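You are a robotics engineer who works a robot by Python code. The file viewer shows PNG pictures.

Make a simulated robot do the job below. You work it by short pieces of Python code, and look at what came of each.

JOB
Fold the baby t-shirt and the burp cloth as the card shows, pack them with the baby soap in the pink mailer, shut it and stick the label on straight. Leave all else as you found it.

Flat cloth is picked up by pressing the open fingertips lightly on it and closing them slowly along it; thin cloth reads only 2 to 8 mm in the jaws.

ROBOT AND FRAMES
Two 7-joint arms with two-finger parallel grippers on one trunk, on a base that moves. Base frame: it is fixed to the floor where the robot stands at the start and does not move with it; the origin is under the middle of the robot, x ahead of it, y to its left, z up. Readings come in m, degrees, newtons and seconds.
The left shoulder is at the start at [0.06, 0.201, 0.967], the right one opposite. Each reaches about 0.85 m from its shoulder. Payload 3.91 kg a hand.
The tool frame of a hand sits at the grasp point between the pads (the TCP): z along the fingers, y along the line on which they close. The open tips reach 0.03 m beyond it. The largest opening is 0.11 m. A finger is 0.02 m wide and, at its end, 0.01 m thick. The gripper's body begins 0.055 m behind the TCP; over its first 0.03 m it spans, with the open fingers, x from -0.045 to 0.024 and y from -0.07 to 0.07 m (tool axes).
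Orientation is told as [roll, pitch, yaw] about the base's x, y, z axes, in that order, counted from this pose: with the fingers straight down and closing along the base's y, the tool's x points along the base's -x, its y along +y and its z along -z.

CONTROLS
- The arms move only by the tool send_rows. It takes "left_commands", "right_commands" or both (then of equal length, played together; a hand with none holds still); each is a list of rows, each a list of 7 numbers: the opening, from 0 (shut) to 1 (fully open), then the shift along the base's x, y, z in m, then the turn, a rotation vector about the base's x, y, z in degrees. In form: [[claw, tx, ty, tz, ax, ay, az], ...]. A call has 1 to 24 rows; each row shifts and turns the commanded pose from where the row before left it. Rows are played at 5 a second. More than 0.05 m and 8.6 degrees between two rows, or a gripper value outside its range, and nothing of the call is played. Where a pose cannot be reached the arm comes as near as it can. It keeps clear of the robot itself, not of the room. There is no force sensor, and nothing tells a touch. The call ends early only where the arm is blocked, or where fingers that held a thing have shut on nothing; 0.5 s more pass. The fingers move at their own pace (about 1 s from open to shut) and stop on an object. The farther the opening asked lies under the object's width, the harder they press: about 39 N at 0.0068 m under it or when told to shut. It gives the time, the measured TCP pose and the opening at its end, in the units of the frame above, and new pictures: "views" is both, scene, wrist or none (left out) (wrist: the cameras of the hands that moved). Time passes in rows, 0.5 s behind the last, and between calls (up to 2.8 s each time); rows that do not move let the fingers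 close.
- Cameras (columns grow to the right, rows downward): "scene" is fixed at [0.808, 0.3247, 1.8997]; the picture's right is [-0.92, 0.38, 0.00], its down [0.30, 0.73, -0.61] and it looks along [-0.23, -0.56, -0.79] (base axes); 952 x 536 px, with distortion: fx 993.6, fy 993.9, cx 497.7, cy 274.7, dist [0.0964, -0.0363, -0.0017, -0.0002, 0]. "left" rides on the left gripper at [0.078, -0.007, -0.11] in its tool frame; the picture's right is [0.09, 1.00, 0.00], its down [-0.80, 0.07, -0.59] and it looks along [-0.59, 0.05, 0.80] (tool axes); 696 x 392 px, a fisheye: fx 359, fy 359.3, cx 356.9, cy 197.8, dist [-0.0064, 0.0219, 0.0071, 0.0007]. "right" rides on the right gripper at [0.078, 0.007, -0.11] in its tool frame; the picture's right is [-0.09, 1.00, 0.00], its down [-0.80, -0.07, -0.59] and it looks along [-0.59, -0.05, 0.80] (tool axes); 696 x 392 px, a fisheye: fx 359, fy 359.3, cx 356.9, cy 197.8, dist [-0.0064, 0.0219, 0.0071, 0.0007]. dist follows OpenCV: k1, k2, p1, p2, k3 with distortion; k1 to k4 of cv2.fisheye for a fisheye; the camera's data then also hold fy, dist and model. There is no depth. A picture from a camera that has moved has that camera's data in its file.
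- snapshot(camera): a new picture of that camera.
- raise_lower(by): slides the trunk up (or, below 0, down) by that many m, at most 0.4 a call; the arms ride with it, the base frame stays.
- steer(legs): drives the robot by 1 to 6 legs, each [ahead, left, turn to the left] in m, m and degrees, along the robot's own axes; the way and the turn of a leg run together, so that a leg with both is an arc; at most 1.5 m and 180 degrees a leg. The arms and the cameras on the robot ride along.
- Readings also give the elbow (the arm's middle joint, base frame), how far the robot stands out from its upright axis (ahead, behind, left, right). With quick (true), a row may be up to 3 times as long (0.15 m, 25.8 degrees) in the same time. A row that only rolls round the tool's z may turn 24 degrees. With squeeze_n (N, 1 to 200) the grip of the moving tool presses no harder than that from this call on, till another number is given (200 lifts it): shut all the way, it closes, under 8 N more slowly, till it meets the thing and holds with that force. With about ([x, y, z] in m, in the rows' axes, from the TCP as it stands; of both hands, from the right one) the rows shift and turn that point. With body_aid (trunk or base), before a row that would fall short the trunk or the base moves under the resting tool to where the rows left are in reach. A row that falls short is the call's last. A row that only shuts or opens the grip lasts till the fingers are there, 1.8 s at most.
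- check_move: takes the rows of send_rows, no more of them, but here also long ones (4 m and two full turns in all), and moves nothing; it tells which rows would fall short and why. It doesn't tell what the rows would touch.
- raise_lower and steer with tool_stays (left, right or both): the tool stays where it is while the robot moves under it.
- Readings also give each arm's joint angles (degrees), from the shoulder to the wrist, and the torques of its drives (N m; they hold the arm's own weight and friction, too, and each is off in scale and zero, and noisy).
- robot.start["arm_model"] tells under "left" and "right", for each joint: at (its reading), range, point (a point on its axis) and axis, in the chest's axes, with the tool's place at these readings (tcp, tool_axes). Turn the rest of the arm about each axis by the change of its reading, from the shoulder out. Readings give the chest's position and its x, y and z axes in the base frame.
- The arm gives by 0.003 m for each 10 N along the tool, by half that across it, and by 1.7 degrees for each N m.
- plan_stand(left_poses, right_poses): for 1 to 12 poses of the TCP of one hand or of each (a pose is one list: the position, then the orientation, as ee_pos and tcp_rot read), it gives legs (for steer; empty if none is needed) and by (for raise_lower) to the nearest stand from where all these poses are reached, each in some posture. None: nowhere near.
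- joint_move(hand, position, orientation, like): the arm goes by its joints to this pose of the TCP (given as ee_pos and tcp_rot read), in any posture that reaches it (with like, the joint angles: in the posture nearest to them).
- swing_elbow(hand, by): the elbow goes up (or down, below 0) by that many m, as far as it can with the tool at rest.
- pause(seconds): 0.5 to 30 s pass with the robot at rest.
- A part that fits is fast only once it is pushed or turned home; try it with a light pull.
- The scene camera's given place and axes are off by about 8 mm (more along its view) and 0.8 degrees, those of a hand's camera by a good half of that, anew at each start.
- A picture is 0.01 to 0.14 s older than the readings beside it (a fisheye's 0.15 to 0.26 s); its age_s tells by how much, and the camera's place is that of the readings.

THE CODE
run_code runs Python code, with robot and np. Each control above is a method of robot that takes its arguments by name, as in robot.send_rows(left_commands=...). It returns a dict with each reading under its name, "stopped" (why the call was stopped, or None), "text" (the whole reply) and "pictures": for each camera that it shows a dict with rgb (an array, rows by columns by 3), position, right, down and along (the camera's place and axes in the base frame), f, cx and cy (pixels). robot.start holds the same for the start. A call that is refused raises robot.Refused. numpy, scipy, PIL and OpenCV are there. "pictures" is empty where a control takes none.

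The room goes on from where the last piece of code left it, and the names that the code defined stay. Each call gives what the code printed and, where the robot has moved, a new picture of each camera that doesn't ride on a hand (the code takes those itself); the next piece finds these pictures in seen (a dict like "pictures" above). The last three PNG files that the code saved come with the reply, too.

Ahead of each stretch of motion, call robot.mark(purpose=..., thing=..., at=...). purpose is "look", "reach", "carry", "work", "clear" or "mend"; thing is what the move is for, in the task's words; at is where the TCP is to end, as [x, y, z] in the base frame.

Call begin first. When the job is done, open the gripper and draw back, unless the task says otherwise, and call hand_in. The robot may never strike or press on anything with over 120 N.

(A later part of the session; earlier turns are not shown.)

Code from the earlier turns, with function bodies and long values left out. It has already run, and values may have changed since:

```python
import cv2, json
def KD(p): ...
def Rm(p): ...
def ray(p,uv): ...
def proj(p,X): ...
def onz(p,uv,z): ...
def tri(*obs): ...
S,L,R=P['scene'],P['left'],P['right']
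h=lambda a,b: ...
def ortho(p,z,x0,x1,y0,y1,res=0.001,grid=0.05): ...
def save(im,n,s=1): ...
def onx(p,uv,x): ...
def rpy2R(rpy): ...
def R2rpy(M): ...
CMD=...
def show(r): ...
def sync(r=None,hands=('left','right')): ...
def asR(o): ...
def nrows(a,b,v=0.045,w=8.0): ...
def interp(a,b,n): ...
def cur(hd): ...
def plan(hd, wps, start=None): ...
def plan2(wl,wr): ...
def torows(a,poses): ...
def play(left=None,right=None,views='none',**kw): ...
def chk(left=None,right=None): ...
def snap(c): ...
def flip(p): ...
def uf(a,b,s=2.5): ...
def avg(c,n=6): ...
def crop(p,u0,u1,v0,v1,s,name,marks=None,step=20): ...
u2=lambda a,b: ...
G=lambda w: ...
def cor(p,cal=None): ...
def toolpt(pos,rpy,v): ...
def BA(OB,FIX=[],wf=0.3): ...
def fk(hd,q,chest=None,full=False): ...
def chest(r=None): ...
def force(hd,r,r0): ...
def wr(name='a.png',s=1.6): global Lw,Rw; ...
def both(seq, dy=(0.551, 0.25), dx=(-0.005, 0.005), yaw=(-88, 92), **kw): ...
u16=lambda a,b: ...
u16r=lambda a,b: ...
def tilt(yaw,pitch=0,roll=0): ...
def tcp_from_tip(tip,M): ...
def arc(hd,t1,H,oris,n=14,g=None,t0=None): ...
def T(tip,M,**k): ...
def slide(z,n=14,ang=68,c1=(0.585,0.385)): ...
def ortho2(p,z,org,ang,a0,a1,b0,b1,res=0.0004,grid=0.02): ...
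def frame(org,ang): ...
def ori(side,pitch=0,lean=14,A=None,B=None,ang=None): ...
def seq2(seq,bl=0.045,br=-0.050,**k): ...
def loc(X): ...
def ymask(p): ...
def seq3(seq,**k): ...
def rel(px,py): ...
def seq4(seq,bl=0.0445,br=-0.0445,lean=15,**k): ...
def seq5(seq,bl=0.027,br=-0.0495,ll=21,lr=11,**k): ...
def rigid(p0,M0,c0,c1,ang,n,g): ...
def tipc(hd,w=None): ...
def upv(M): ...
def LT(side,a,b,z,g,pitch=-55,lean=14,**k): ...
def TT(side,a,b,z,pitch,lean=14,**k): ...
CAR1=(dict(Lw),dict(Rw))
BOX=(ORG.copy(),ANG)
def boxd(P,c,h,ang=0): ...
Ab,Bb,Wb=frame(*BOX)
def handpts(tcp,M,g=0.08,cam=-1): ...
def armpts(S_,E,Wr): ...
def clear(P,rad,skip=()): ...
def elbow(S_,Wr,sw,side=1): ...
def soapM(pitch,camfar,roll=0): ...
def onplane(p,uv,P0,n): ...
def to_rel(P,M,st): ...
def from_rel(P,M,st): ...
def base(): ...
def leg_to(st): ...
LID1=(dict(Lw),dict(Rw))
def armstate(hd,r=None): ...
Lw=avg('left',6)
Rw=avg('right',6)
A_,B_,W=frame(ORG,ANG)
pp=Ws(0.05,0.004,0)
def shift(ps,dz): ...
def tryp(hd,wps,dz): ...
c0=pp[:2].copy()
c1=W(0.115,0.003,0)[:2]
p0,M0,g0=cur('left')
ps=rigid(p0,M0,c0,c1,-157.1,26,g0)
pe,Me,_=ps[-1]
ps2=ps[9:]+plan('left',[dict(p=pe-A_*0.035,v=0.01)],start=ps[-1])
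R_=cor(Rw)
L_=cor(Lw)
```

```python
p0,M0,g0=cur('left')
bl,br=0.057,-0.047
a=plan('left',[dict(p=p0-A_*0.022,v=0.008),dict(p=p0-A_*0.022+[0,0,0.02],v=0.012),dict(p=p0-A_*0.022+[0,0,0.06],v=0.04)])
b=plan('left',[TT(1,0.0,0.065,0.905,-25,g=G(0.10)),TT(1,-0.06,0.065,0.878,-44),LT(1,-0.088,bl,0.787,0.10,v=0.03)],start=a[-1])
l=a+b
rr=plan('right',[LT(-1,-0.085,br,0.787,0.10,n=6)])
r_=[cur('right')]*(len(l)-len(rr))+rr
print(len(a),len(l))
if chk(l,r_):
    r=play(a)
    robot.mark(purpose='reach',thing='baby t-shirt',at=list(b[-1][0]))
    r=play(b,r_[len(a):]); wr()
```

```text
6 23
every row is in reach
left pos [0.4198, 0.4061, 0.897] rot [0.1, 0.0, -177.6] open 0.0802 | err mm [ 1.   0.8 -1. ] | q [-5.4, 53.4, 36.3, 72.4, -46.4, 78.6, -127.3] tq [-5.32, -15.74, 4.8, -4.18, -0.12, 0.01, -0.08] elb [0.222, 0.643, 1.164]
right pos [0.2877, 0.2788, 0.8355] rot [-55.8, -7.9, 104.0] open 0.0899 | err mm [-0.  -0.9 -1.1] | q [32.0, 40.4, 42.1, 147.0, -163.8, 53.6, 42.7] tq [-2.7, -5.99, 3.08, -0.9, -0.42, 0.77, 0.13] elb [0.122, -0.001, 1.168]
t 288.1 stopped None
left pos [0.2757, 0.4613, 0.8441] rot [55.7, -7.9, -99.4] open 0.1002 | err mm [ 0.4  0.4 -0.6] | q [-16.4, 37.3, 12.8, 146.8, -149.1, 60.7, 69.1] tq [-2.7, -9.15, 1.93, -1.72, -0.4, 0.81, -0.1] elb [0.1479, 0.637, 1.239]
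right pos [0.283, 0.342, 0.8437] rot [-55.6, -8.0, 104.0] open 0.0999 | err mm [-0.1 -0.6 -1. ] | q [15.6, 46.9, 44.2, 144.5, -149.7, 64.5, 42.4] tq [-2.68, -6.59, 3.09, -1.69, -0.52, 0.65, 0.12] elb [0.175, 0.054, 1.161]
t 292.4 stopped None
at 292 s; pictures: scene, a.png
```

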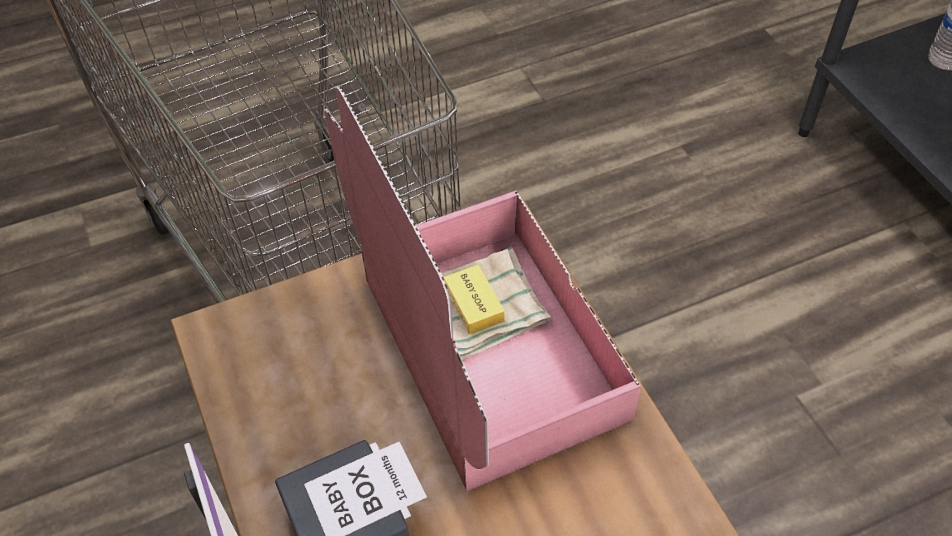

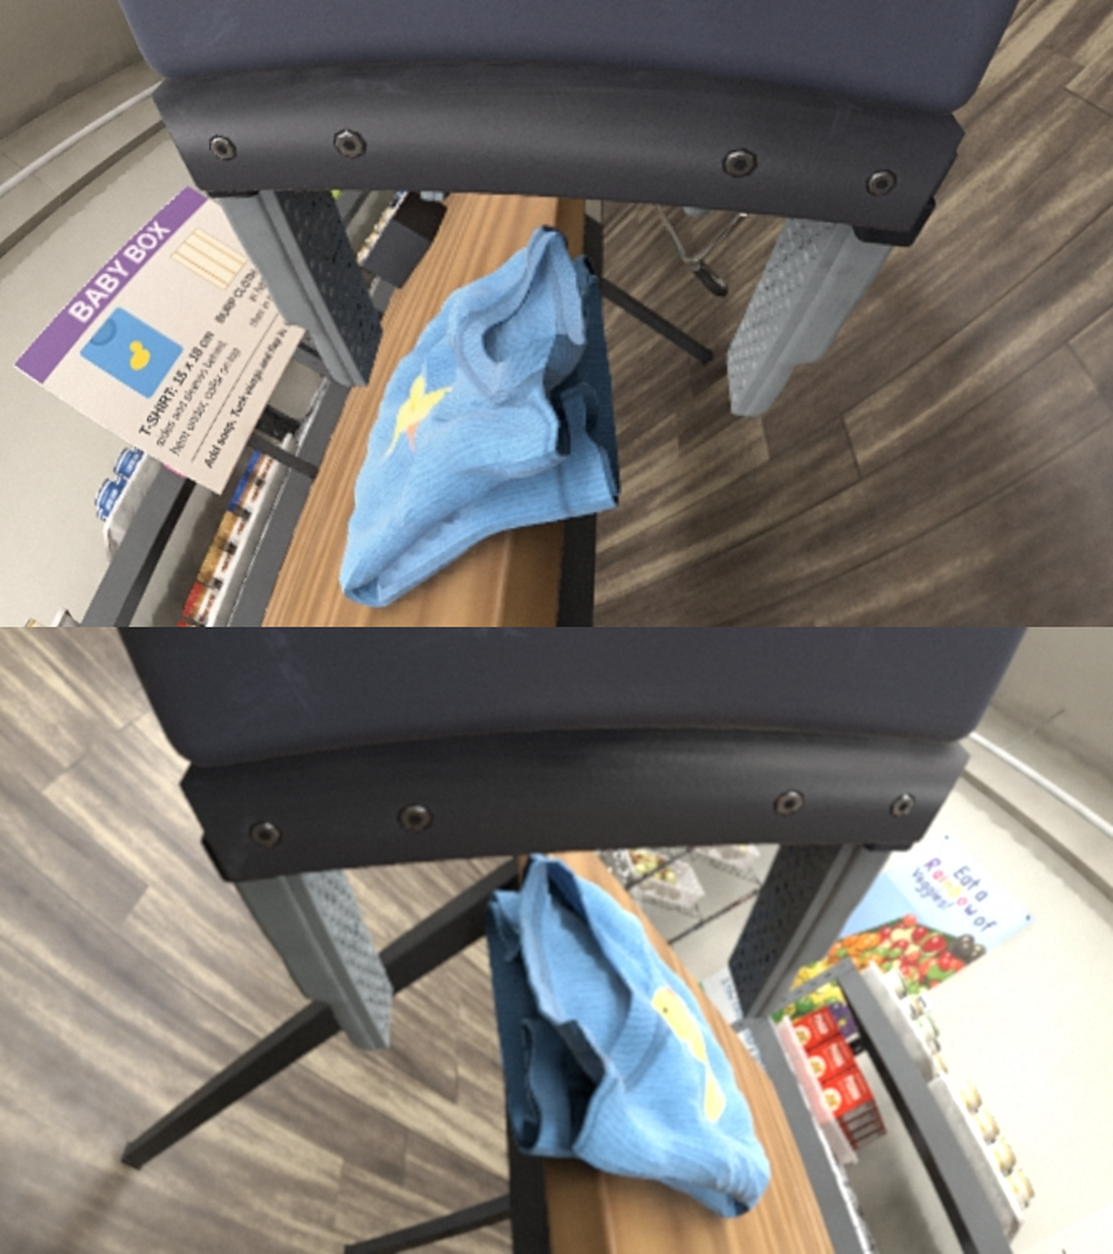

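```python
R_=cor(Rw);L_=cor(Lw)
for n,a,b in(('hem L',(617,503),(492,895)),('hem R',(588,260),(525,1152)),('collar L',(557,425),(537,856)),('collar R',(548,229),(577,1021)),('back neck',(582,335),(537,1000))):
    X,e=tri((L_,u16(*a)),(R_,u16r(*b))); print(n,np.round(loc(X),4),e)
print([np.round(loc(onz(L_,u16(*uv),0.8005)),4) for uv in[(503,560),(495,620)]],[np.round(loc(onz(R_,u16r(*uv),0.8005)),4) for uv in[(597,1185),(606,1250)]])
print(np.round(loc(onz(L_,u16(375,605),0.803)),4),np.round(loc(onz(R_,u16r(735,1215),0.803)),4))
```

```text
hem L [-0.0339  0.0691  0.7816] [0.0018, 0.0018]
hem R [-0.0272 -0.0689  0.7895] [0.0004, 0.0004]
collar L [-0.0431  0.059   0.8146] [0.0022, 0.0022]
collar R [-0.0428 -0.0432  0.8237] [0.0005, 0.0005]
back neck [-0.0285 -0.0071  0.7966] [0.003, 0.003]
[array([-0.0017,  0.0855,  0.8005]), array([-0.0018,  0.1072,  0.8005])] [array([-0.0046, -0.0772,  0.8005]), array([-0.0049, -0.1005,  0.8005])]
[0.1116 0.0768 0.803 ] [ 0.1376 -0.0542  0.803 ]
at 292 s; pictures: none, as the robot has not moved
```

```python
bl,br=0.054,-0.047
seq=[(-0.058,0.759,0.108,dict(v=0.02)),(-0.03,0.759,0.108,dict(v=0.015)),(-0.012,0.764,0.106,dict(v=0.01)),(-0.009,0.795,0.08,dict(v=0.01)),(-0.006,0.806,0.058,dict(n=2)),(-0.006,0.806,0.008,dict(n=6))]
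wl=[LT(1,a,bl,z,g,**k) for a,z,g,k in seq]; wr_=[LT(-1,a,br,z,g,**k) for a,z,g,k in seq]
wl[-1]['g']=0; wr_[-1]['g']=0
l,r_=plan2(wl,wr_); l+= [l[-1]]*1; r_+=[r_[-1]]*1
robot.mark(purpose='reach',thing='baby t-shirt',at=list(wl[-1]['p']))
if chk(l,r_): r=play(l,r_); wr()
```

```text
every row is in reach
left pos [0.3321, 0.4608, 0.8265] rot [56.0, -7.9, -99.4] open 0.0078 | err mm [1.1 0.7 0.5] | q [-11.6, 41.5, 9.3, 137.2, -156.3, 54.9, 67.4] tq [-3.04, -8.8, 2.08, -0.6, -0.2, 0.4, -0.03] elb [0.171, 0.643, 1.22]
right pos [0.3361, 0.3435, 0.8261] rot [-56.3, -7.8, 104.1] open 0.0084 | err mm [ 0.5 -1.2  0.1] | q [17.4, 51.0, 40.2, 135.2, -155.2, 58.3, 39.2] tq [-2.69, -6.23, 2.79, -0.24, -0.06, 0.42, 0.22] elb [0.188, 0.048, 1.14]
t 296.5 stopped None
at 297 s; pictures: scene, a.png
```

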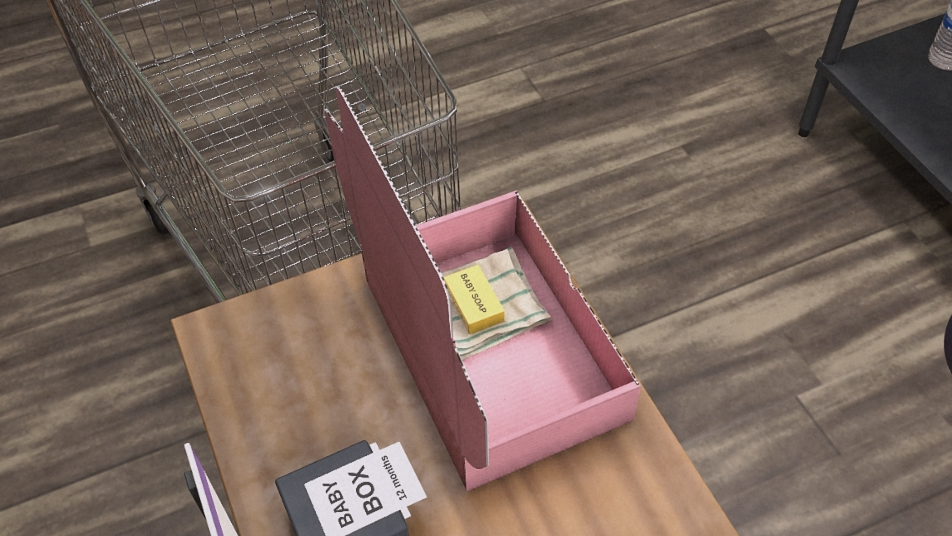

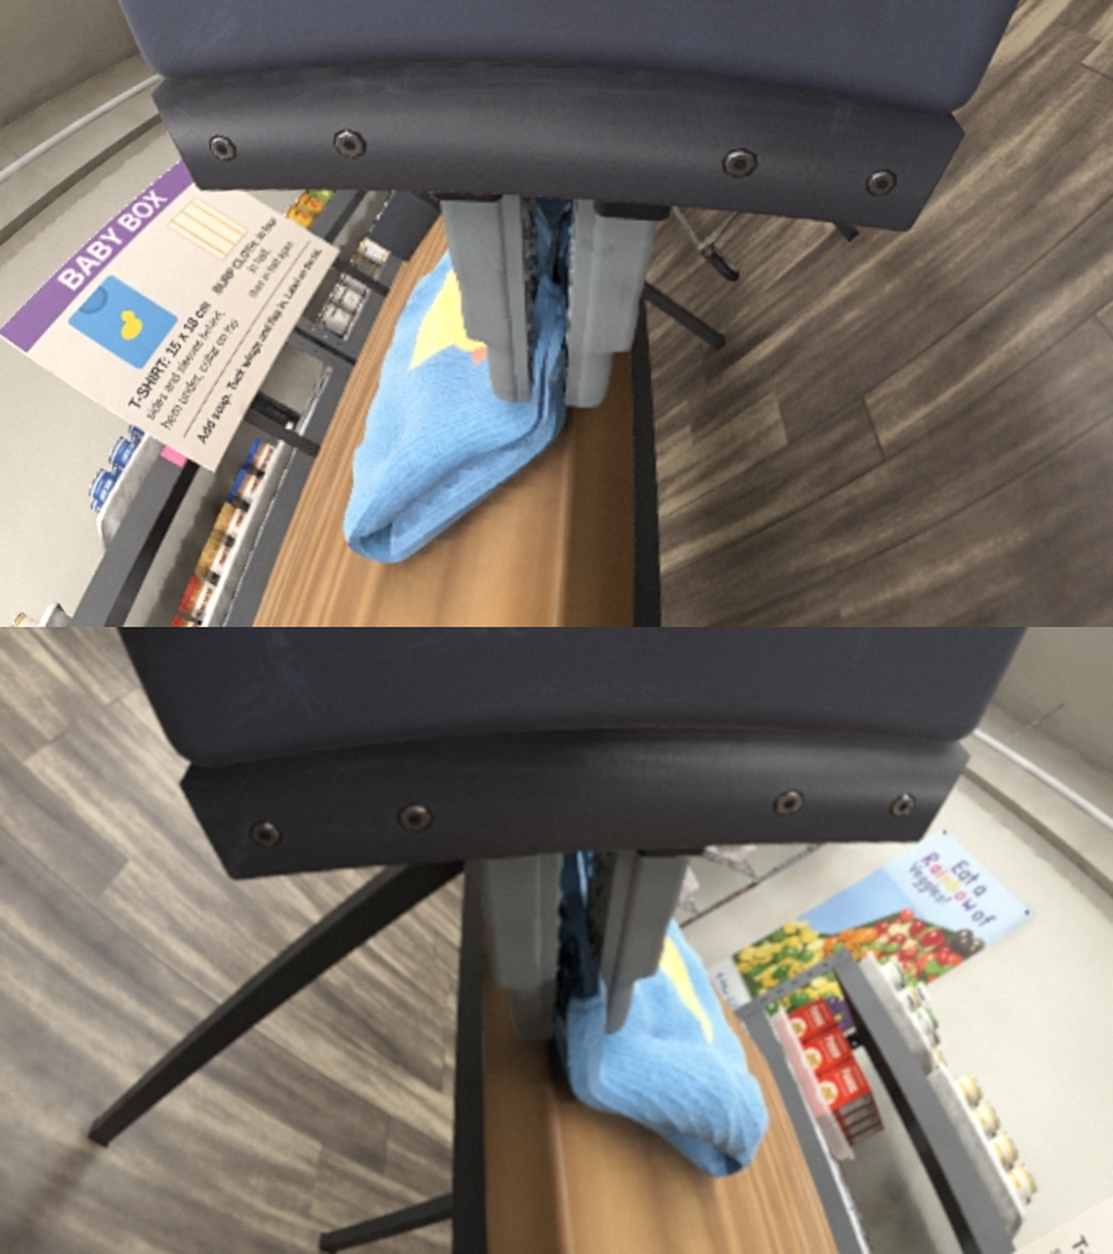

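```python
path=[(0.002,0.833,-52),(0.022,0.89,-42),(0.04,0.97,-32),(0.045,1.06,-28)]
wl=[TT(1,a,bl,z,p,v=0.028) for a,z,p in path]; wr_=[TT(-1,a,br,z,p,v=0.028) for a,z,p in path]
l,r_=plan2(wl,wr_)
robot.mark(purpose='carry',thing='baby t-shirt',at=list(wl[-1]['p']))
if chk(l,r_): r=play(l,r_); wr()
```

```text
every row is in reach
left pos [0.39, 0.4628, 1.0855] rot [28.7, -12.4, -94.3] open 0.0076 | err mm [ 0.1  0.3 -0.2] | q [-15.2, 15.5, 16.0, 89.5, -27.6, 56.0, -53.2] tq [-3.24, -9.47, 2.79, -6.22, -0.24, -0.53, 0.02] elb [0.04, 0.691, 1.281]
right pos [0.395, 0.3463, 1.0852] rot [-28.7, -12.4, 99.1] open 0.0081 | err mm [ 0.5 -0.7 -0.5] | q [9.4, 25.9, 53.9, 86.1, -43.6, 63.4, -48.6] tq [-3.49, -6.8, 3.58, -7.58, -0.08, -0.67, 0.24] elb [0.083, 0.071, 1.244]
t 299.4 stopped None
at 299 s; pictures: scene, a.png
```

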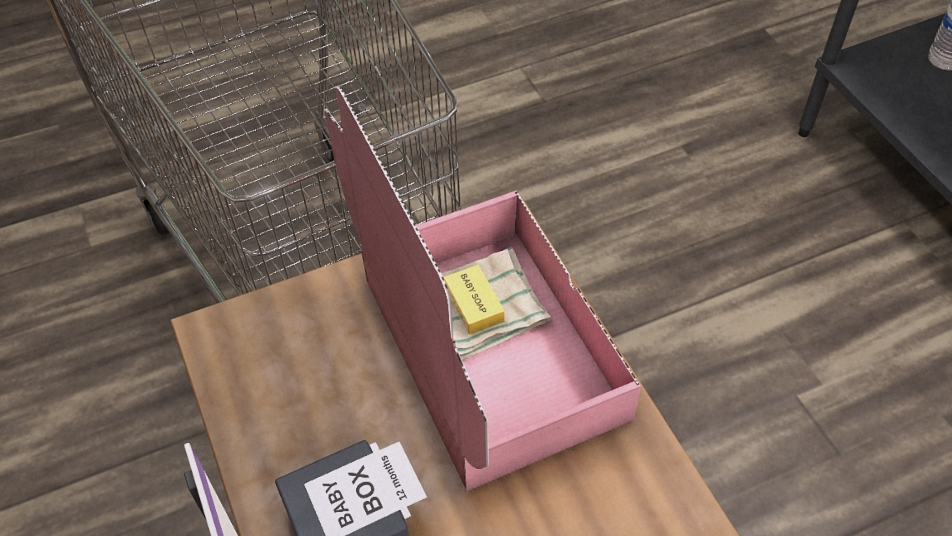

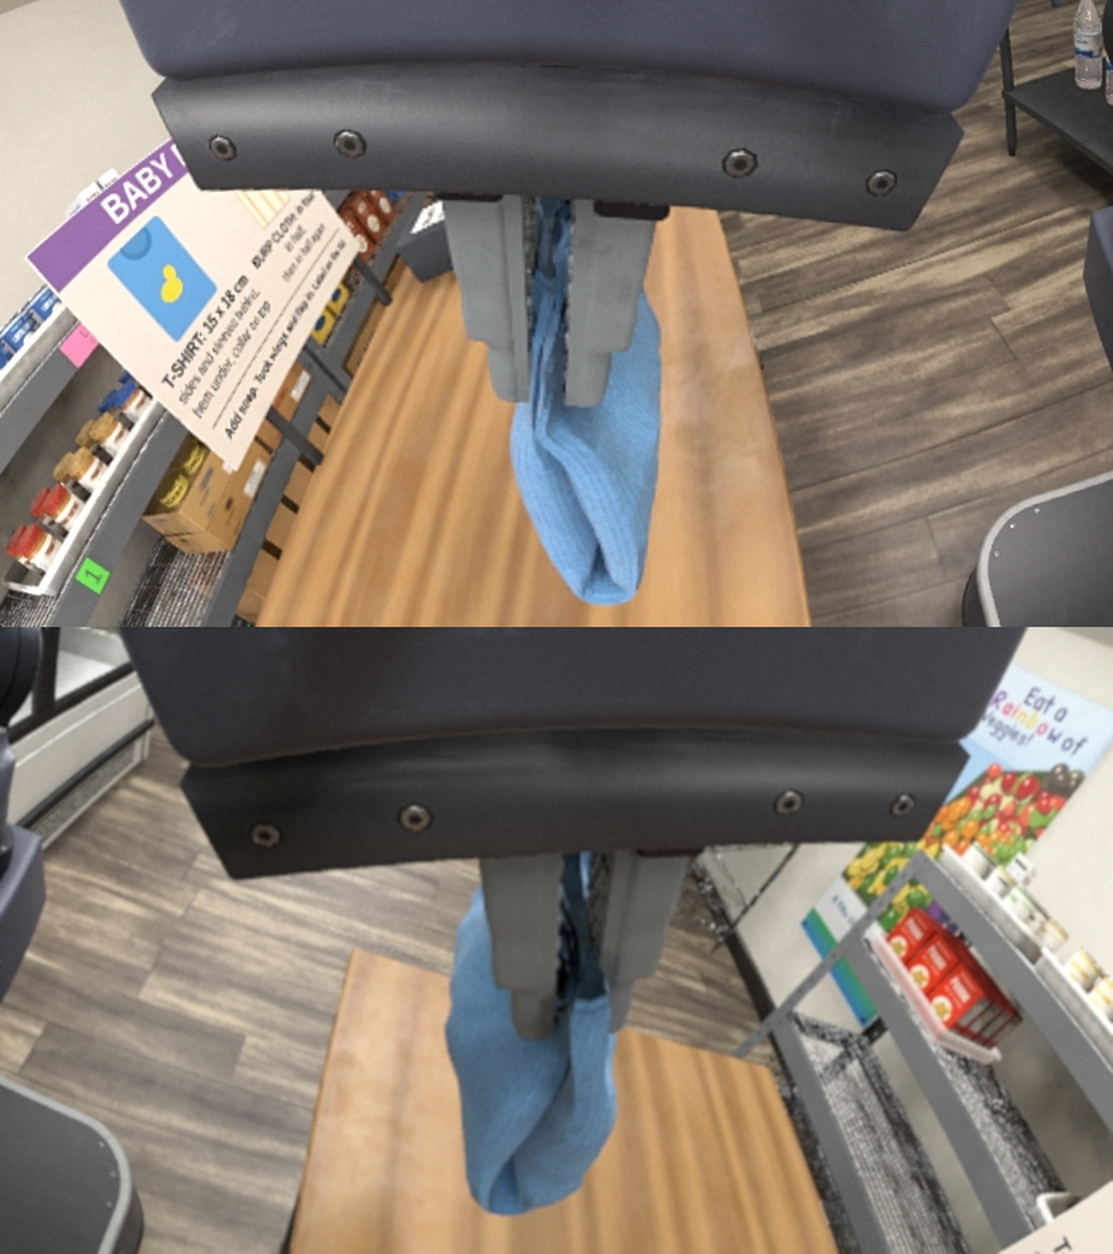

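```python
robot.mark(purpose='carry',thing='baby t-shirt',at=[0.55,-0.26,1.086])
r=robot.steer(legs=[leg_to((0.045,-0.335,0.5))]); sync(r); show(r); print(base()); wr()
ORG,ANG=BOX;A_,B_,W=frame(ORG,ANG)
for hd in('left','right'): print(loc(CMD[hd]['p']+0.03*CMD[hd]['R'][:,2]))
Sc=avg('scene',4); Sc['cam']='scene'; sc=cor(Sc); crop(Sc,400,620,150,400,4,'b.png')
```

```text
left pos [0.545, -0.2589, 1.0853] rot [28.8, -12.4, -92.2] open 0.0076 | err mm [0. 0. 0.] | q [-15.2, 15.5, 15.9, 89.7, -27.7, 55.9, -53.2] tq [-2.83, -8.45, 2.98, -6.68, -0.06, -0.53, -0.04] elb [0.187, -0.044, 1.281]
right pos [0.5537, -0.3752, 1.0852] rot [-28.8, -12.4, 101.1] open 0.0081 | err mm [0. 0. 0.] | q [9.4, 25.8, 53.9, 86.3, -43.7, 63.2, -48.4] tq [-3.49, -6.51, 3.53, -8.37, -0.09, -0.44, 0.21] elb [0.252, -0.662, 1.244]
t 303.6 stopped None
[ 0.0442 -0.3392  0.7   ]
[0.1356 0.0652 1.0596]
[ 0.1396 -0.0368  1.0595]
at 304 s; pictures: scene, a.png, b.png
```

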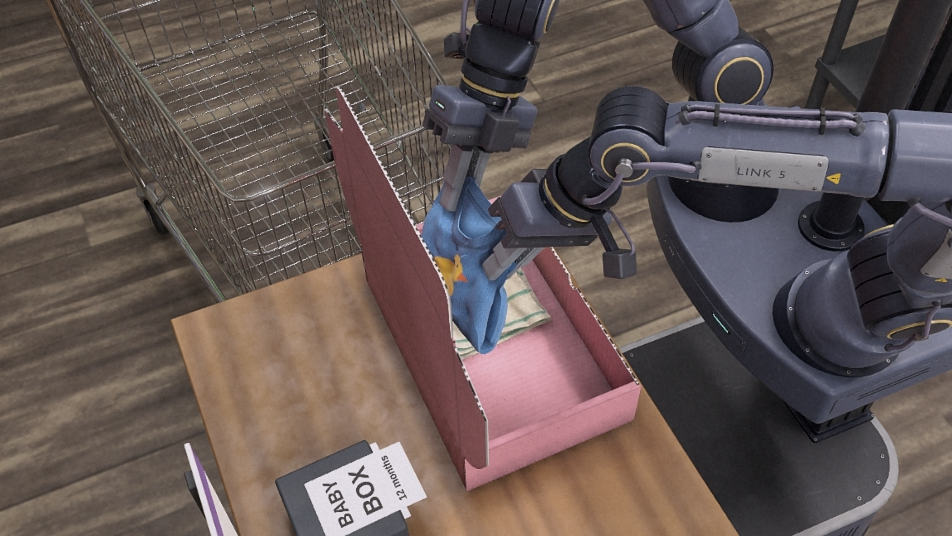

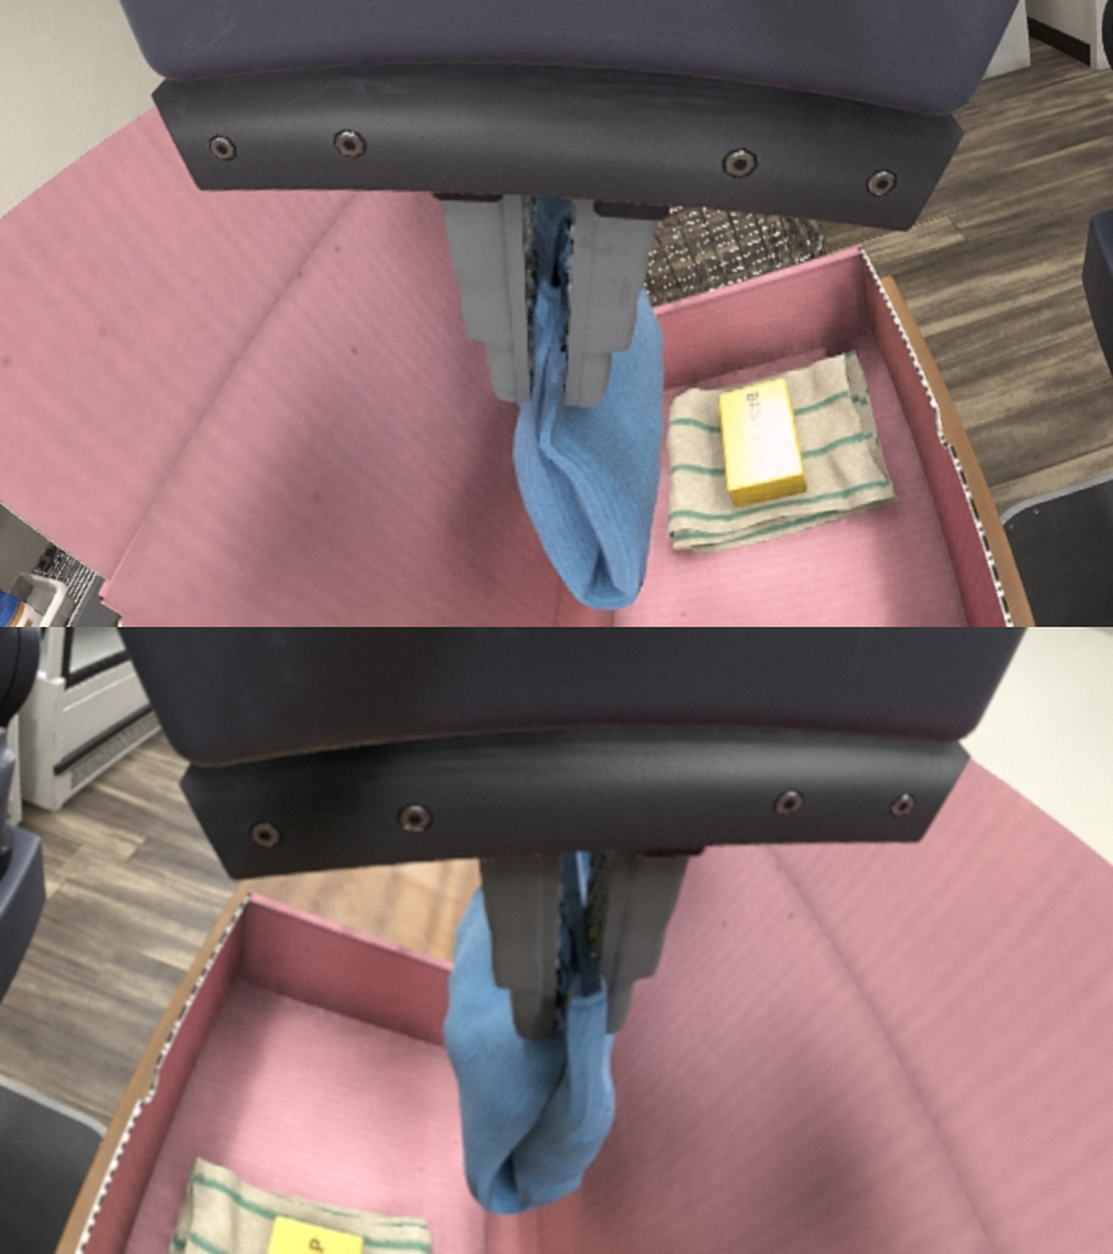

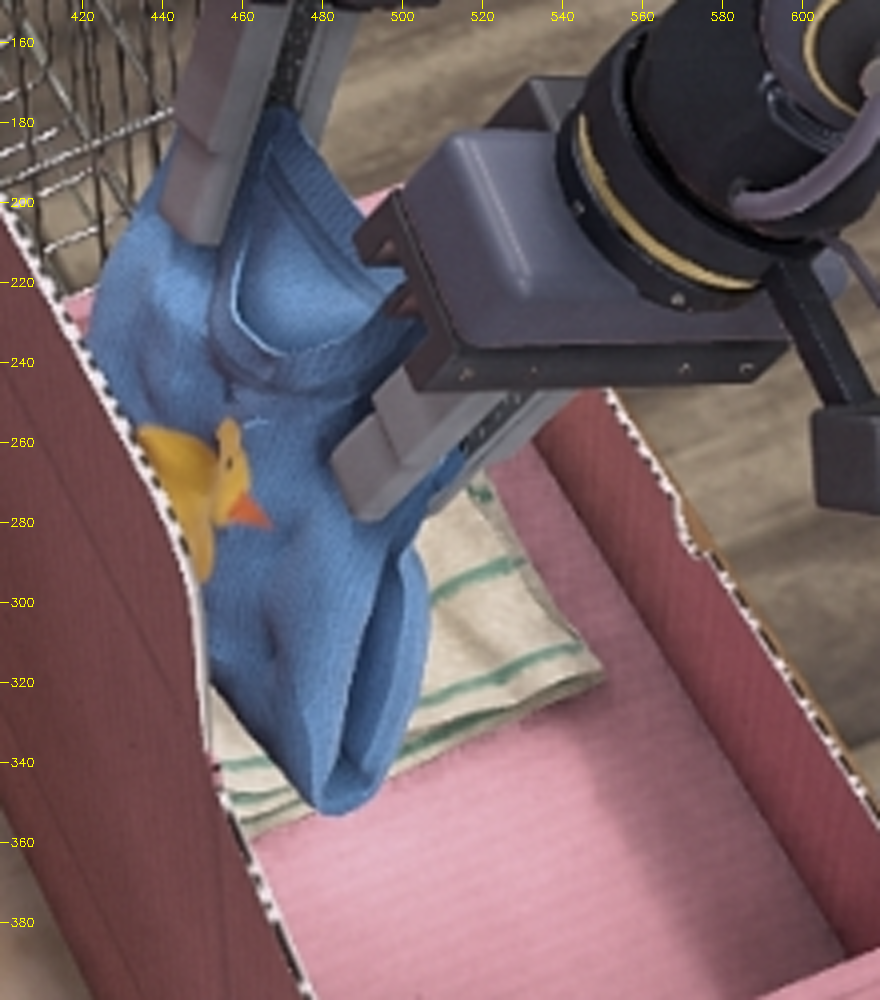

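```python
R_=cor(Rw);L_=cor(Lw); CAR2=(dict(Lw),dict(Rw))
X,e=tri((sc,(484,352)),(L_,u16(612,608))); print('BL',np.round(loc(X),4),e)
print('BR',np.round(loc(onz(R_,u16r(505,1212),X[2])),4))
for uv in[(893,499),(678,549),(853,352),(672,392)]: print('cloth',np.round(loc(onz(L_,u16(*uv),0.808)),4))
print('cloth R cam',np.round(loc(onz(R_,u16r(198,1158),0.808)),4),np.round(loc(onz(R_,u16r(430,1220),0.812)),4))
print('left floor',np.round(loc(onz(R_,u16r(236,980),0.803)),4),np.round(loc(onz(R_,u16r(443,1043),0.803)),4))
print('left top',np.round(loc(onz(R_,u16r(250,893),0.882)),4),np.round(loc(onz(R_,u16r(450,968),0.882)),4))
```

```text
BL [0.1614 0.0874 0.9457] [0.0019, 0.0019]
BR [ 0.1717 -0.048   0.9457]
cloth [ 0.0239 -0.0063  0.808 ]
cloth [ 0.1713 -0.0037  0.808 ]
cloth [ 0.0192 -0.1391  0.808 ]
cloth [ 0.1726 -0.1488  0.808 ]
cloth R cam [0.0244 0.0014 0.808 ] [ 0.1773 -0.0002  0.812 ]
left floor [0.0007 0.1567 0.803 ] [0.1786 0.1617 0.803 ]
left top [-0.0022  0.1701  0.882 ] [0.1555 0.1647 0.882 ]
at 304 s; pictures: none, as the robot has not moved
```

```python
bl,br=0.1185,0.017
path=[(0.152,1.0,-28,0.028),(0.167,0.94,-28,0.02),(0.164,0.915,-28,0.012),(0.134,0.897,-28,0.014),(0.103,0.872,-26,0.014),(0.075,0.841,-23,0.014)]
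wl=[TT(1,a,bl,z,p,v=v) for a,z,p,v in path]; wr_=[TT(-1,a,br,z,p,v=v) for a,z,p,v in path]
l,r_=plan2(wl,wr_)
robot.mark(purpose='carry',thing='baby t-shirt',at=list(wl[-1]['p']))
if chk(l,r_): r=play(l,r_); wr()
```

```text
every row is in reach
left pos [0.4857, -0.2077, 0.8684] rot [23.6, -13.0, -93.6] open 0.0076 | err mm [ 0.5 -0.6  0.6] | q [-6.7, 20.4, 4.7, 121.8, -34.0, 19.3, -54.3] tq [-3.39, -8.4, 2.52, -4.55, -0.09, -0.28, 0.03] elb [0.217, -0.037, 1.269]
right pos [0.4888, -0.3231, 0.8681] rot [-23.7, -12.7, 97.8] open 0.0081 | err mm [-0.4 -0.1  0.3] | q [-1.9, 37.8, 35.9, 113.7, -70.9, 37.3, -9.8] tq [-3.46, -7.25, 3.67, -5.66, -0.04, -0.28, 0.18] elb [0.314, -0.62, 1.22]
t 309.3 stopped None
at 309 s; pictures: scene, a.png
```

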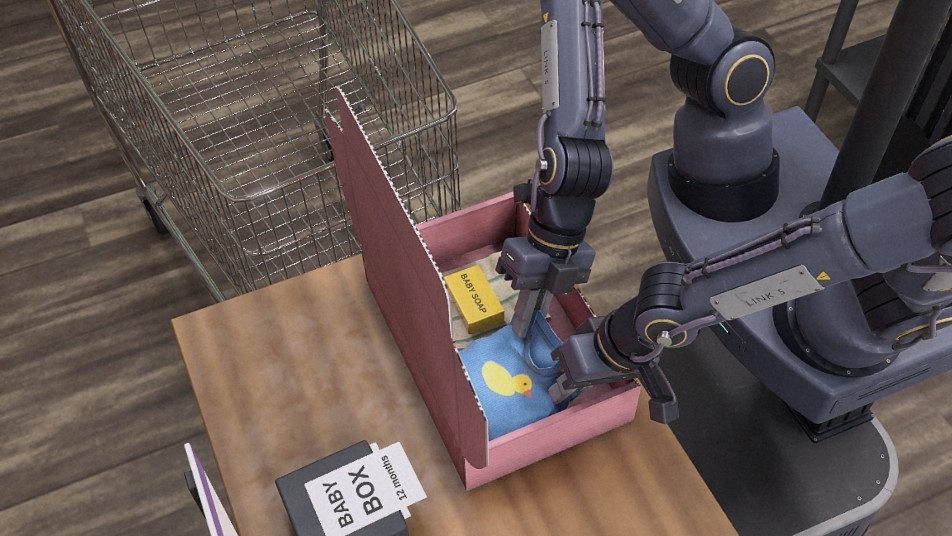

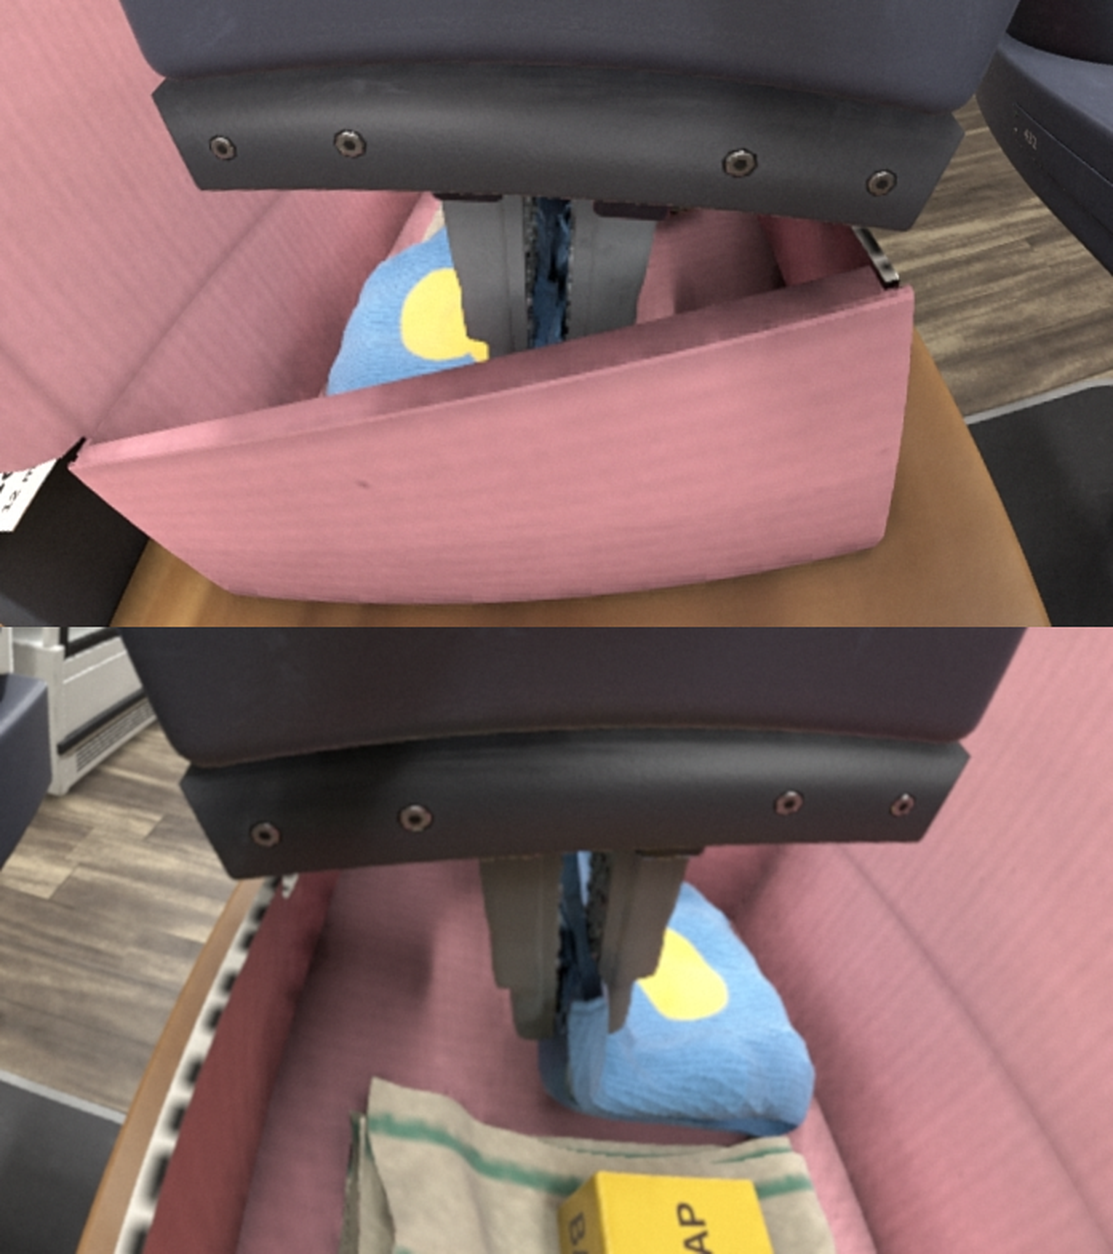

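```python
R_=cor(Rw); print(np.round(loc(onz(R_,u16r(812,1100),0.82)),4),np.round(loc(onz(R_,u16r(560,1100),0.806)),4))
seq=[(0.068,0.838,-24,0.0,2),(0.072,0.84,-24,0.032,4),(0.062,0.858,-22,0.032,2),(0.050,0.882,-19,0.032,2),(0.048,0.91,-18,0.032,2),(0.06,0.97,-18,0.04,2)]
wl=[TT(1,a,bl,z,p,g=G(g),n=n) for a,z,p,g,n in seq]; wr_=[TT(-1,a,br,z,p,g=G(g),n=n) for a,z,p,g,n in seq]
l,r_=plan2(wl,wr_)
robot.mark(purpose='clear',thing='baby t-shirt',at=list(wl[-1]['p']))
if chk(l,r_): r=play(l,r_); wr()
```

```text
[0.1913 0.0128 0.82  ] [0.0878 0.0094 0.806 ]
every row is in reach
left pos [0.472, -0.2092, 0.9986] rot [18.7, -13.3, -92.4] open 0.0397 | err mm [-0.6 -1.7  0.9] | q [-5.6, 7.6, 14.8, 108.9, -17.4, 49.8, -64.5] tq [-2.26, -7.18, 2.68, -5.76, -0.04, -0.42, -0.04] elb [0.144, -0.023, 1.283]
right pos [0.4759, -0.3241, 0.9982] rot [-18.6, -13.4, 96.5] open 0.0402 | err mm [-0.7 -0.6  0.5] | q [2.0, 27.6, 50.0, 101.4, -43.8, 57.9, -30.5] tq [-2.72, -6.5, 3.81, -7.77, -0.02, -0.34, 0.14] elb [0.263, -0.643, 1.246]
t 312.9 stopped None
at 313 s; pictures: scene, a.png
```

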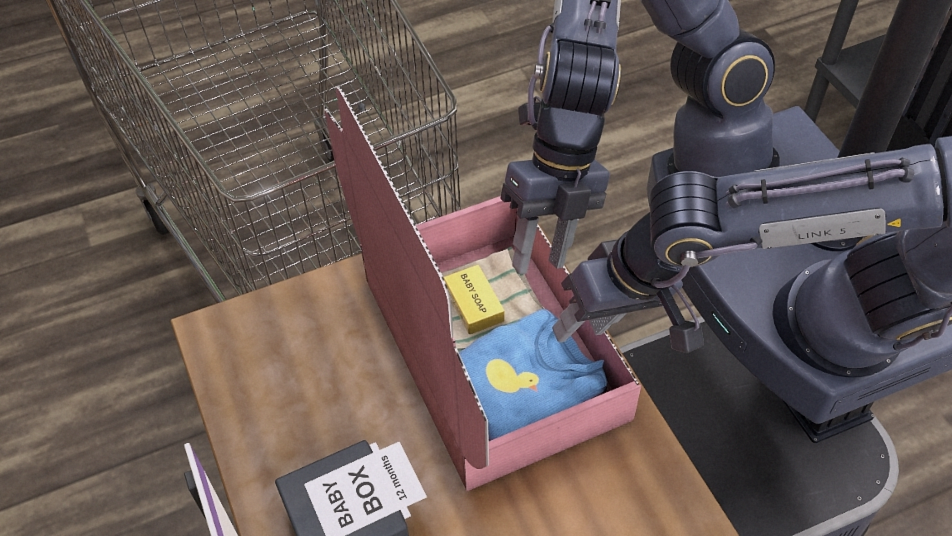

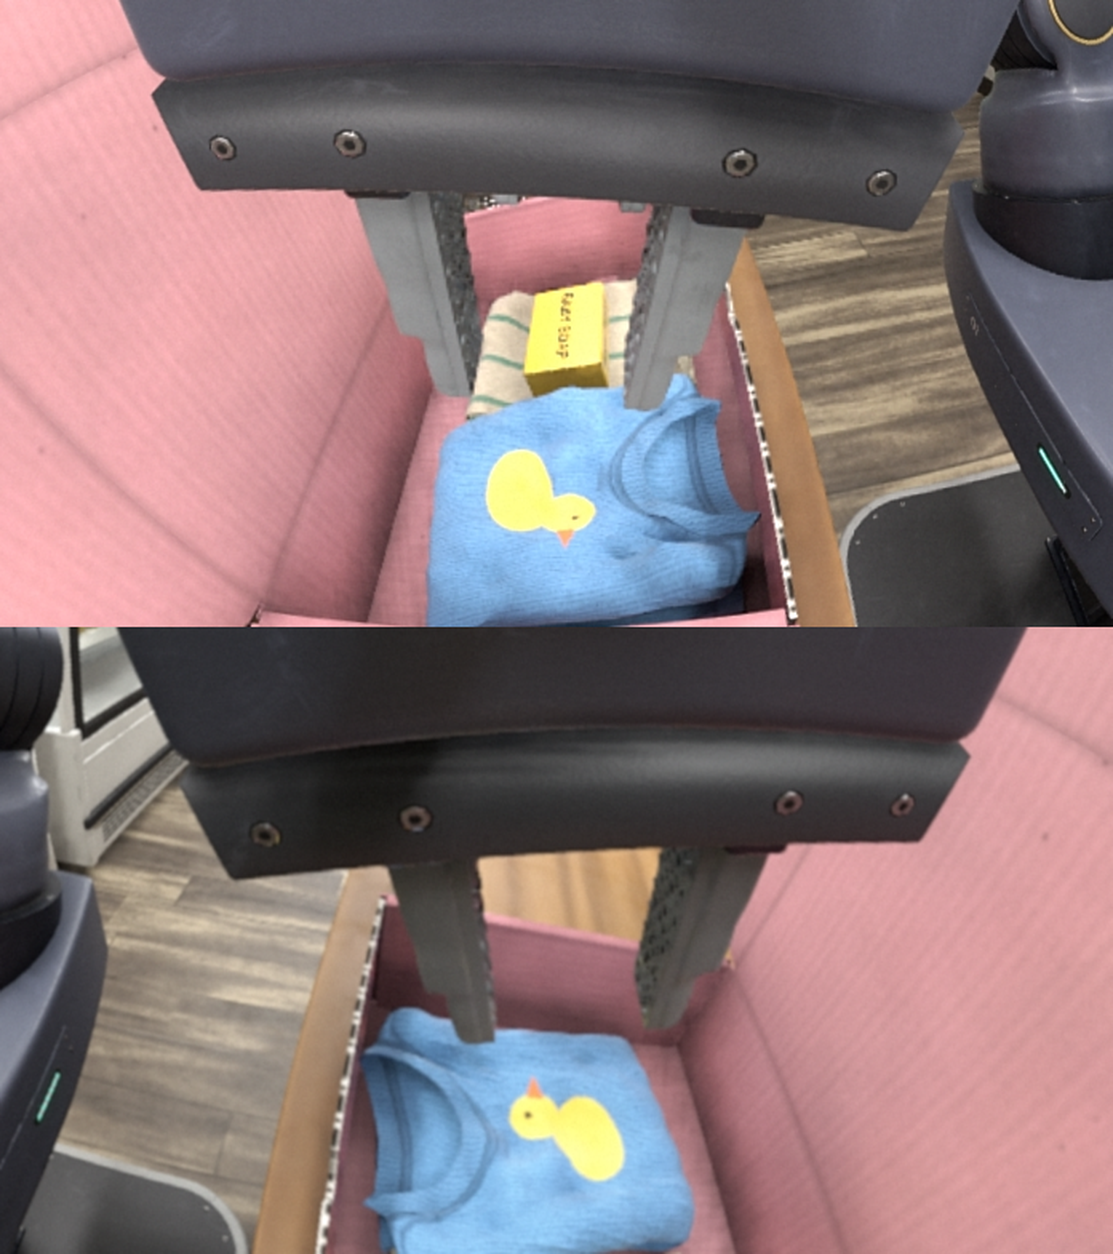

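```python
Lw=avg('left',4);Lw['cam']='left';Rw=avg('right',4);Rw['cam']='right'; PK=(dict(Lw),dict(Rw))
R_=cor(Rw);L_=cor(Lw); Sc=avg('scene',8); Sc['cam']='scene'; sc=cor(Sc)
for n,a,b in(('collar L',(760,516),(365,1052)),('collar R',(719,403),(365,1206)),('eye',(576,518),(527,1114)),('shoulder L',(740,585),(395,1012))):
    X,e=tri((L_,u16(*a)),(R_,u16r(*b))); print(n,np.round(loc(X),4),e)
print(np.round(loc(onz(R_,u16r(630,1040),0.82)),4),np.round(loc(onz(R_,u16r(520,1030),0.825)),4),np.round(loc(onz(R_,u16r(692,1215),0.82)),4))
def lidview(p,a=0.222,res=0.0007,b0=-0.27,b1=0.27,z0=0.86,z1=1.21):
    zs=np.arange(z1,z0,-res);bs=np.arange(b1,b0,-res);Z,Bg=np.meshgrid(zs,bs,indexing='ij')
    X=Wb(a,0,0)+Bg.reshape(-1,1)*Bb+Z.reshape(-1,1)*np.array([0,0,1.])
    u=proj(p,X).reshape(Z.shape+(2,)).astype(np.float32); im=cv2.remap(p['rgb'],u[...,0],u[...,1],cv2.INTER_CUBIC); o=im.copy()
    for z in np.arange(0.88,z1,0.04):
        r_=int(round((z1-z)/res)); cv2.line(o,(0,r_),(im.shape[1],r_),(255,255,0),1)
        for t in(im,o): cv2.putText(t,f'{z:.2f}',(2,r_-2),0,0.4,(255,0,0),1)
    for b in np.arange(-0.24,0.25,0.04):
        c=int(round((b1-b)/res)); cv2.line(o,(c,0),(c,im.shape[0]),(255,255,0),1)
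        for t in(im,o): cv2.putText(t,f'{b:.2f}',(c+2,12),0,0.4,(255,0,0),1)
    return cv2.addWeighted(im,0.7,o,0.3,0)
save(np.vstack([np.hstack([lidview(cor(LID1[1])),lidview(sc,0.226)]),np.hstack([lidview(cor(CAR2[0])),lidview(cor(CAR1[1]))])]),'b.png')
```

```text
collar L [0.0011 0.0948 0.835 ] [0.0017, 0.0017]
collar R [0.0111 0.0126 0.8245] [0.001, 0.001]
eye [0.0926 0.076  0.8235] [0.0008, 0.0008]
shoulder L [0.0143 0.1275 0.8337] [0.0017, 0.0017]
[0.17  0.144 0.82 ] [0.0925 0.1359 0.825 ] [0.1839 0.0175 0.82  ]
at 313 s; pictures: b.png
```

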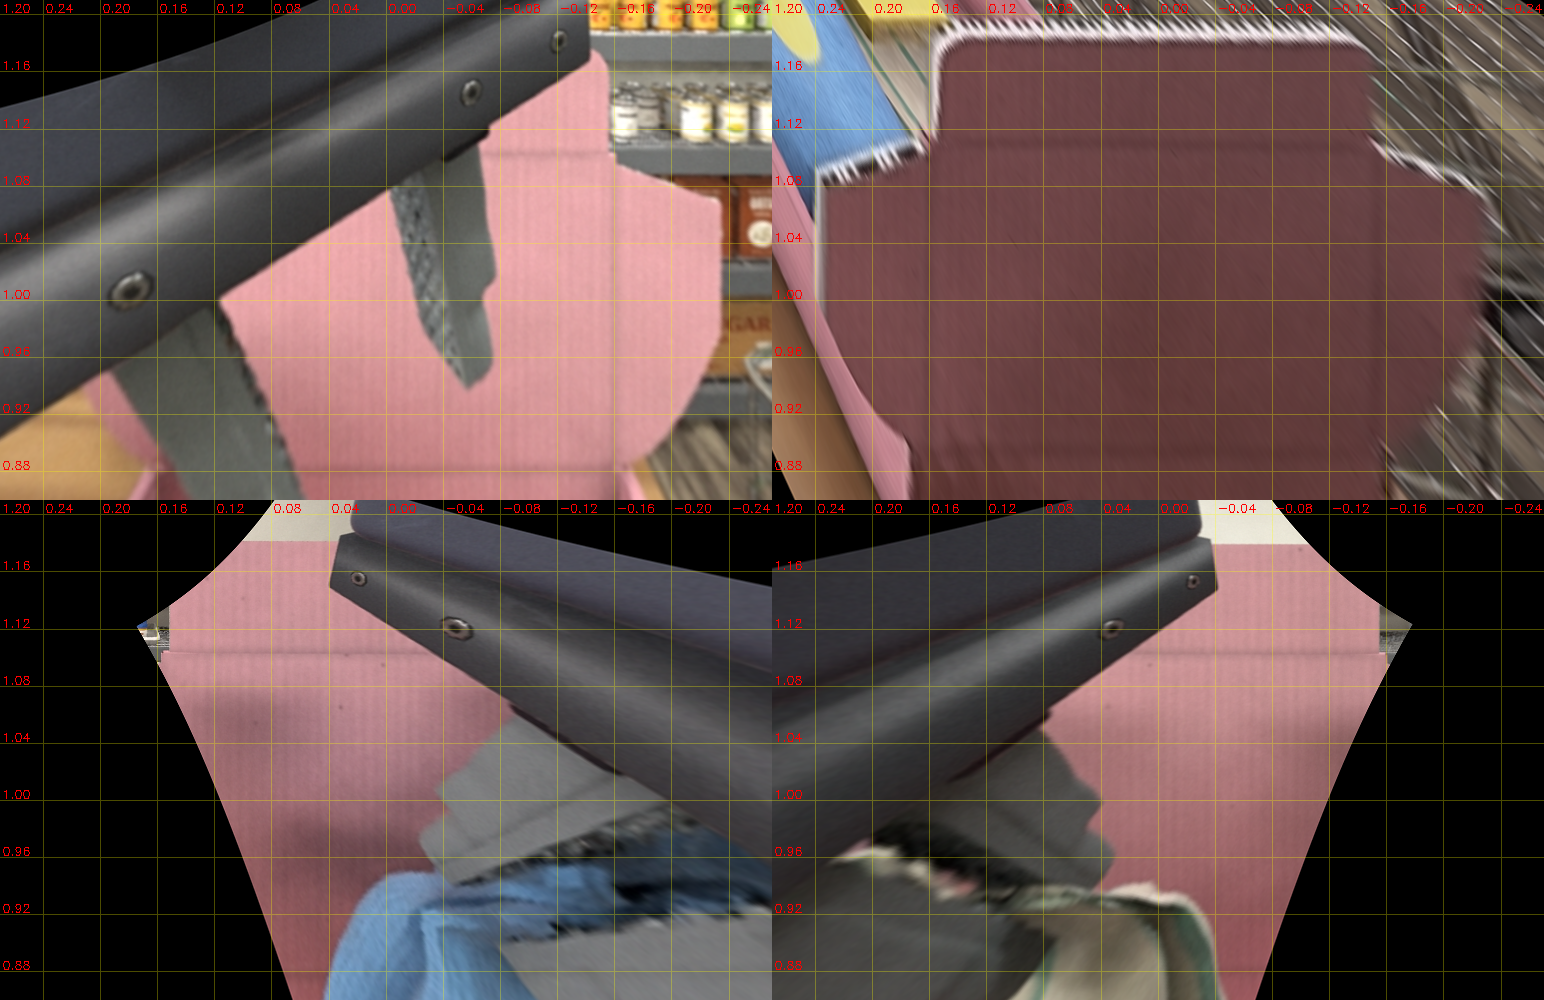

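```python
s0=cor(S);Ll=cor(LID1[0])
print('cart',tri((s0,(232,196)),(Ll,u16(742,478))),tri((s0,(457,100)),(Ll,u16(1018,577))))
HA,HZ,WB=0.2225,0.883,0.159
Zv=np.array([0,0,1.])
def lidax(th):
    t=np.radians(th); return -A_*np.cos(t)+Zv*np.sin(t), -A_*np.sin(t)-Zv*np.cos(t)
def wing(side,th,ph,psi,s=0.16,d=0.048,back=0,off=0,**k):
    sh,nh=lidax(th); p=np.radians(ph); q=np.radians(psi); w=side*B_*np.cos(p)+nh*np.sin(p); m=-side*B_*np.sin(p)+nh*np.cos(p)
    z=-(sh*np.cos(q)+w*np.sin(q)); x=w*np.cos(q)-sh*np.sin(q); M=np.c_[x,np.cross(z,x),z]
    return T(W(HA,side*WB,HZ)+sh*s+w*d-z*back+m*off,M,**k)
for dz in(0,-0.08):
  for hd,sd in(('left',1),('right',-1)):
    w=[TT(sd,0.12,sd*0.24,1.10,-10,25),wing(sd,90,0,33,back=0.07),wing(sd,90,0,33)]+[wing(sd,90,ph,33-ph*0.14) for ph in(30,60,90,125)]+[wing(sd,90,97,18),wing(sd,65,97,10),wing(sd,40,97,0)]
    print(dz,hd,tryp(hd,w,dz))
```

```text
cart (array([ 0.788, -0.69 ,  0.832]), [0.0019, 0.0019]) (array([ 0.438 , -0.7011,  0.8784]), [0.0047, 0.0047])
0 left every row is in reach
0 right every row is in reach
-0.08 left every row is in reach
-0.08 right every row is in reach
at 313 s; pictures: scene
```

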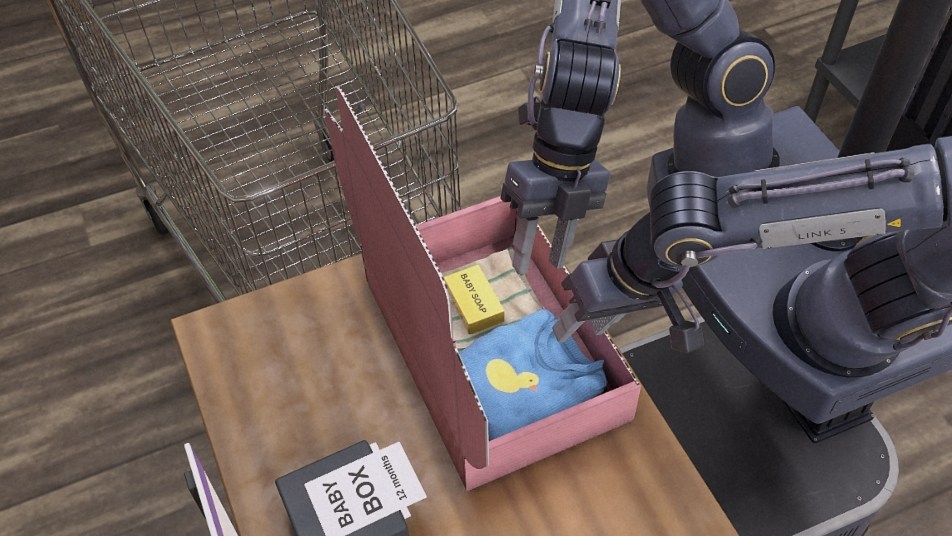

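```python
Mq=tilt(ANG)
wl=[T(W(0.105,0.078,0.92),Mq,g=G(0.08)),T(W(0.118,0.073,0.845),Mq,v=0.035),T(W(0.118,0.073,0.8125),Mq,v=0.011)]
l=plan('left',wl); r_=plan('right',[TT(-1,0.13,-0.25,1.10,-8,27,g=G(0.05),n=len(l)-4)])
robot.mark(purpose='reach',thing='baby t-shirt',at=list(wl[-1]['p']))
r_=r_+[r_[-1]]*(len(l)-len(r_))
if chk(l,r_): r=play(l,r_); wr(); rA=r
```

```text
every row is in reach
left pos [0.5409, -0.2602, 0.8439] rot [0.0, 0.0, 2.0] open 0.0797 | err mm [-0.5 -2.3  1.4] | q [-20.6, 43.5, -2.3, 89.2, -21.2, 55.7, 33.5] tq [-4.31, -12.34, 2.04, -4.25, -0.04, 0.04, -0.02] elb [0.319, -0.125, 1.225]
right pos [0.5625, -0.5941, 1.1265] rot [-9.1, -26.5, 96.2] open 0.0491 | err mm [ 1.1 -0.   0. ] | q [35.2, 29.7, 59.3, 57.1, -20.7, 96.8, -80.5] tq [-4.0, -8.73, 3.56, -6.44, 0.36, -0.09, 0.2] elb [0.245, -0.727, 1.21]
t 317.5 stopped None
at 318 s; pictures: scene, a.png
```

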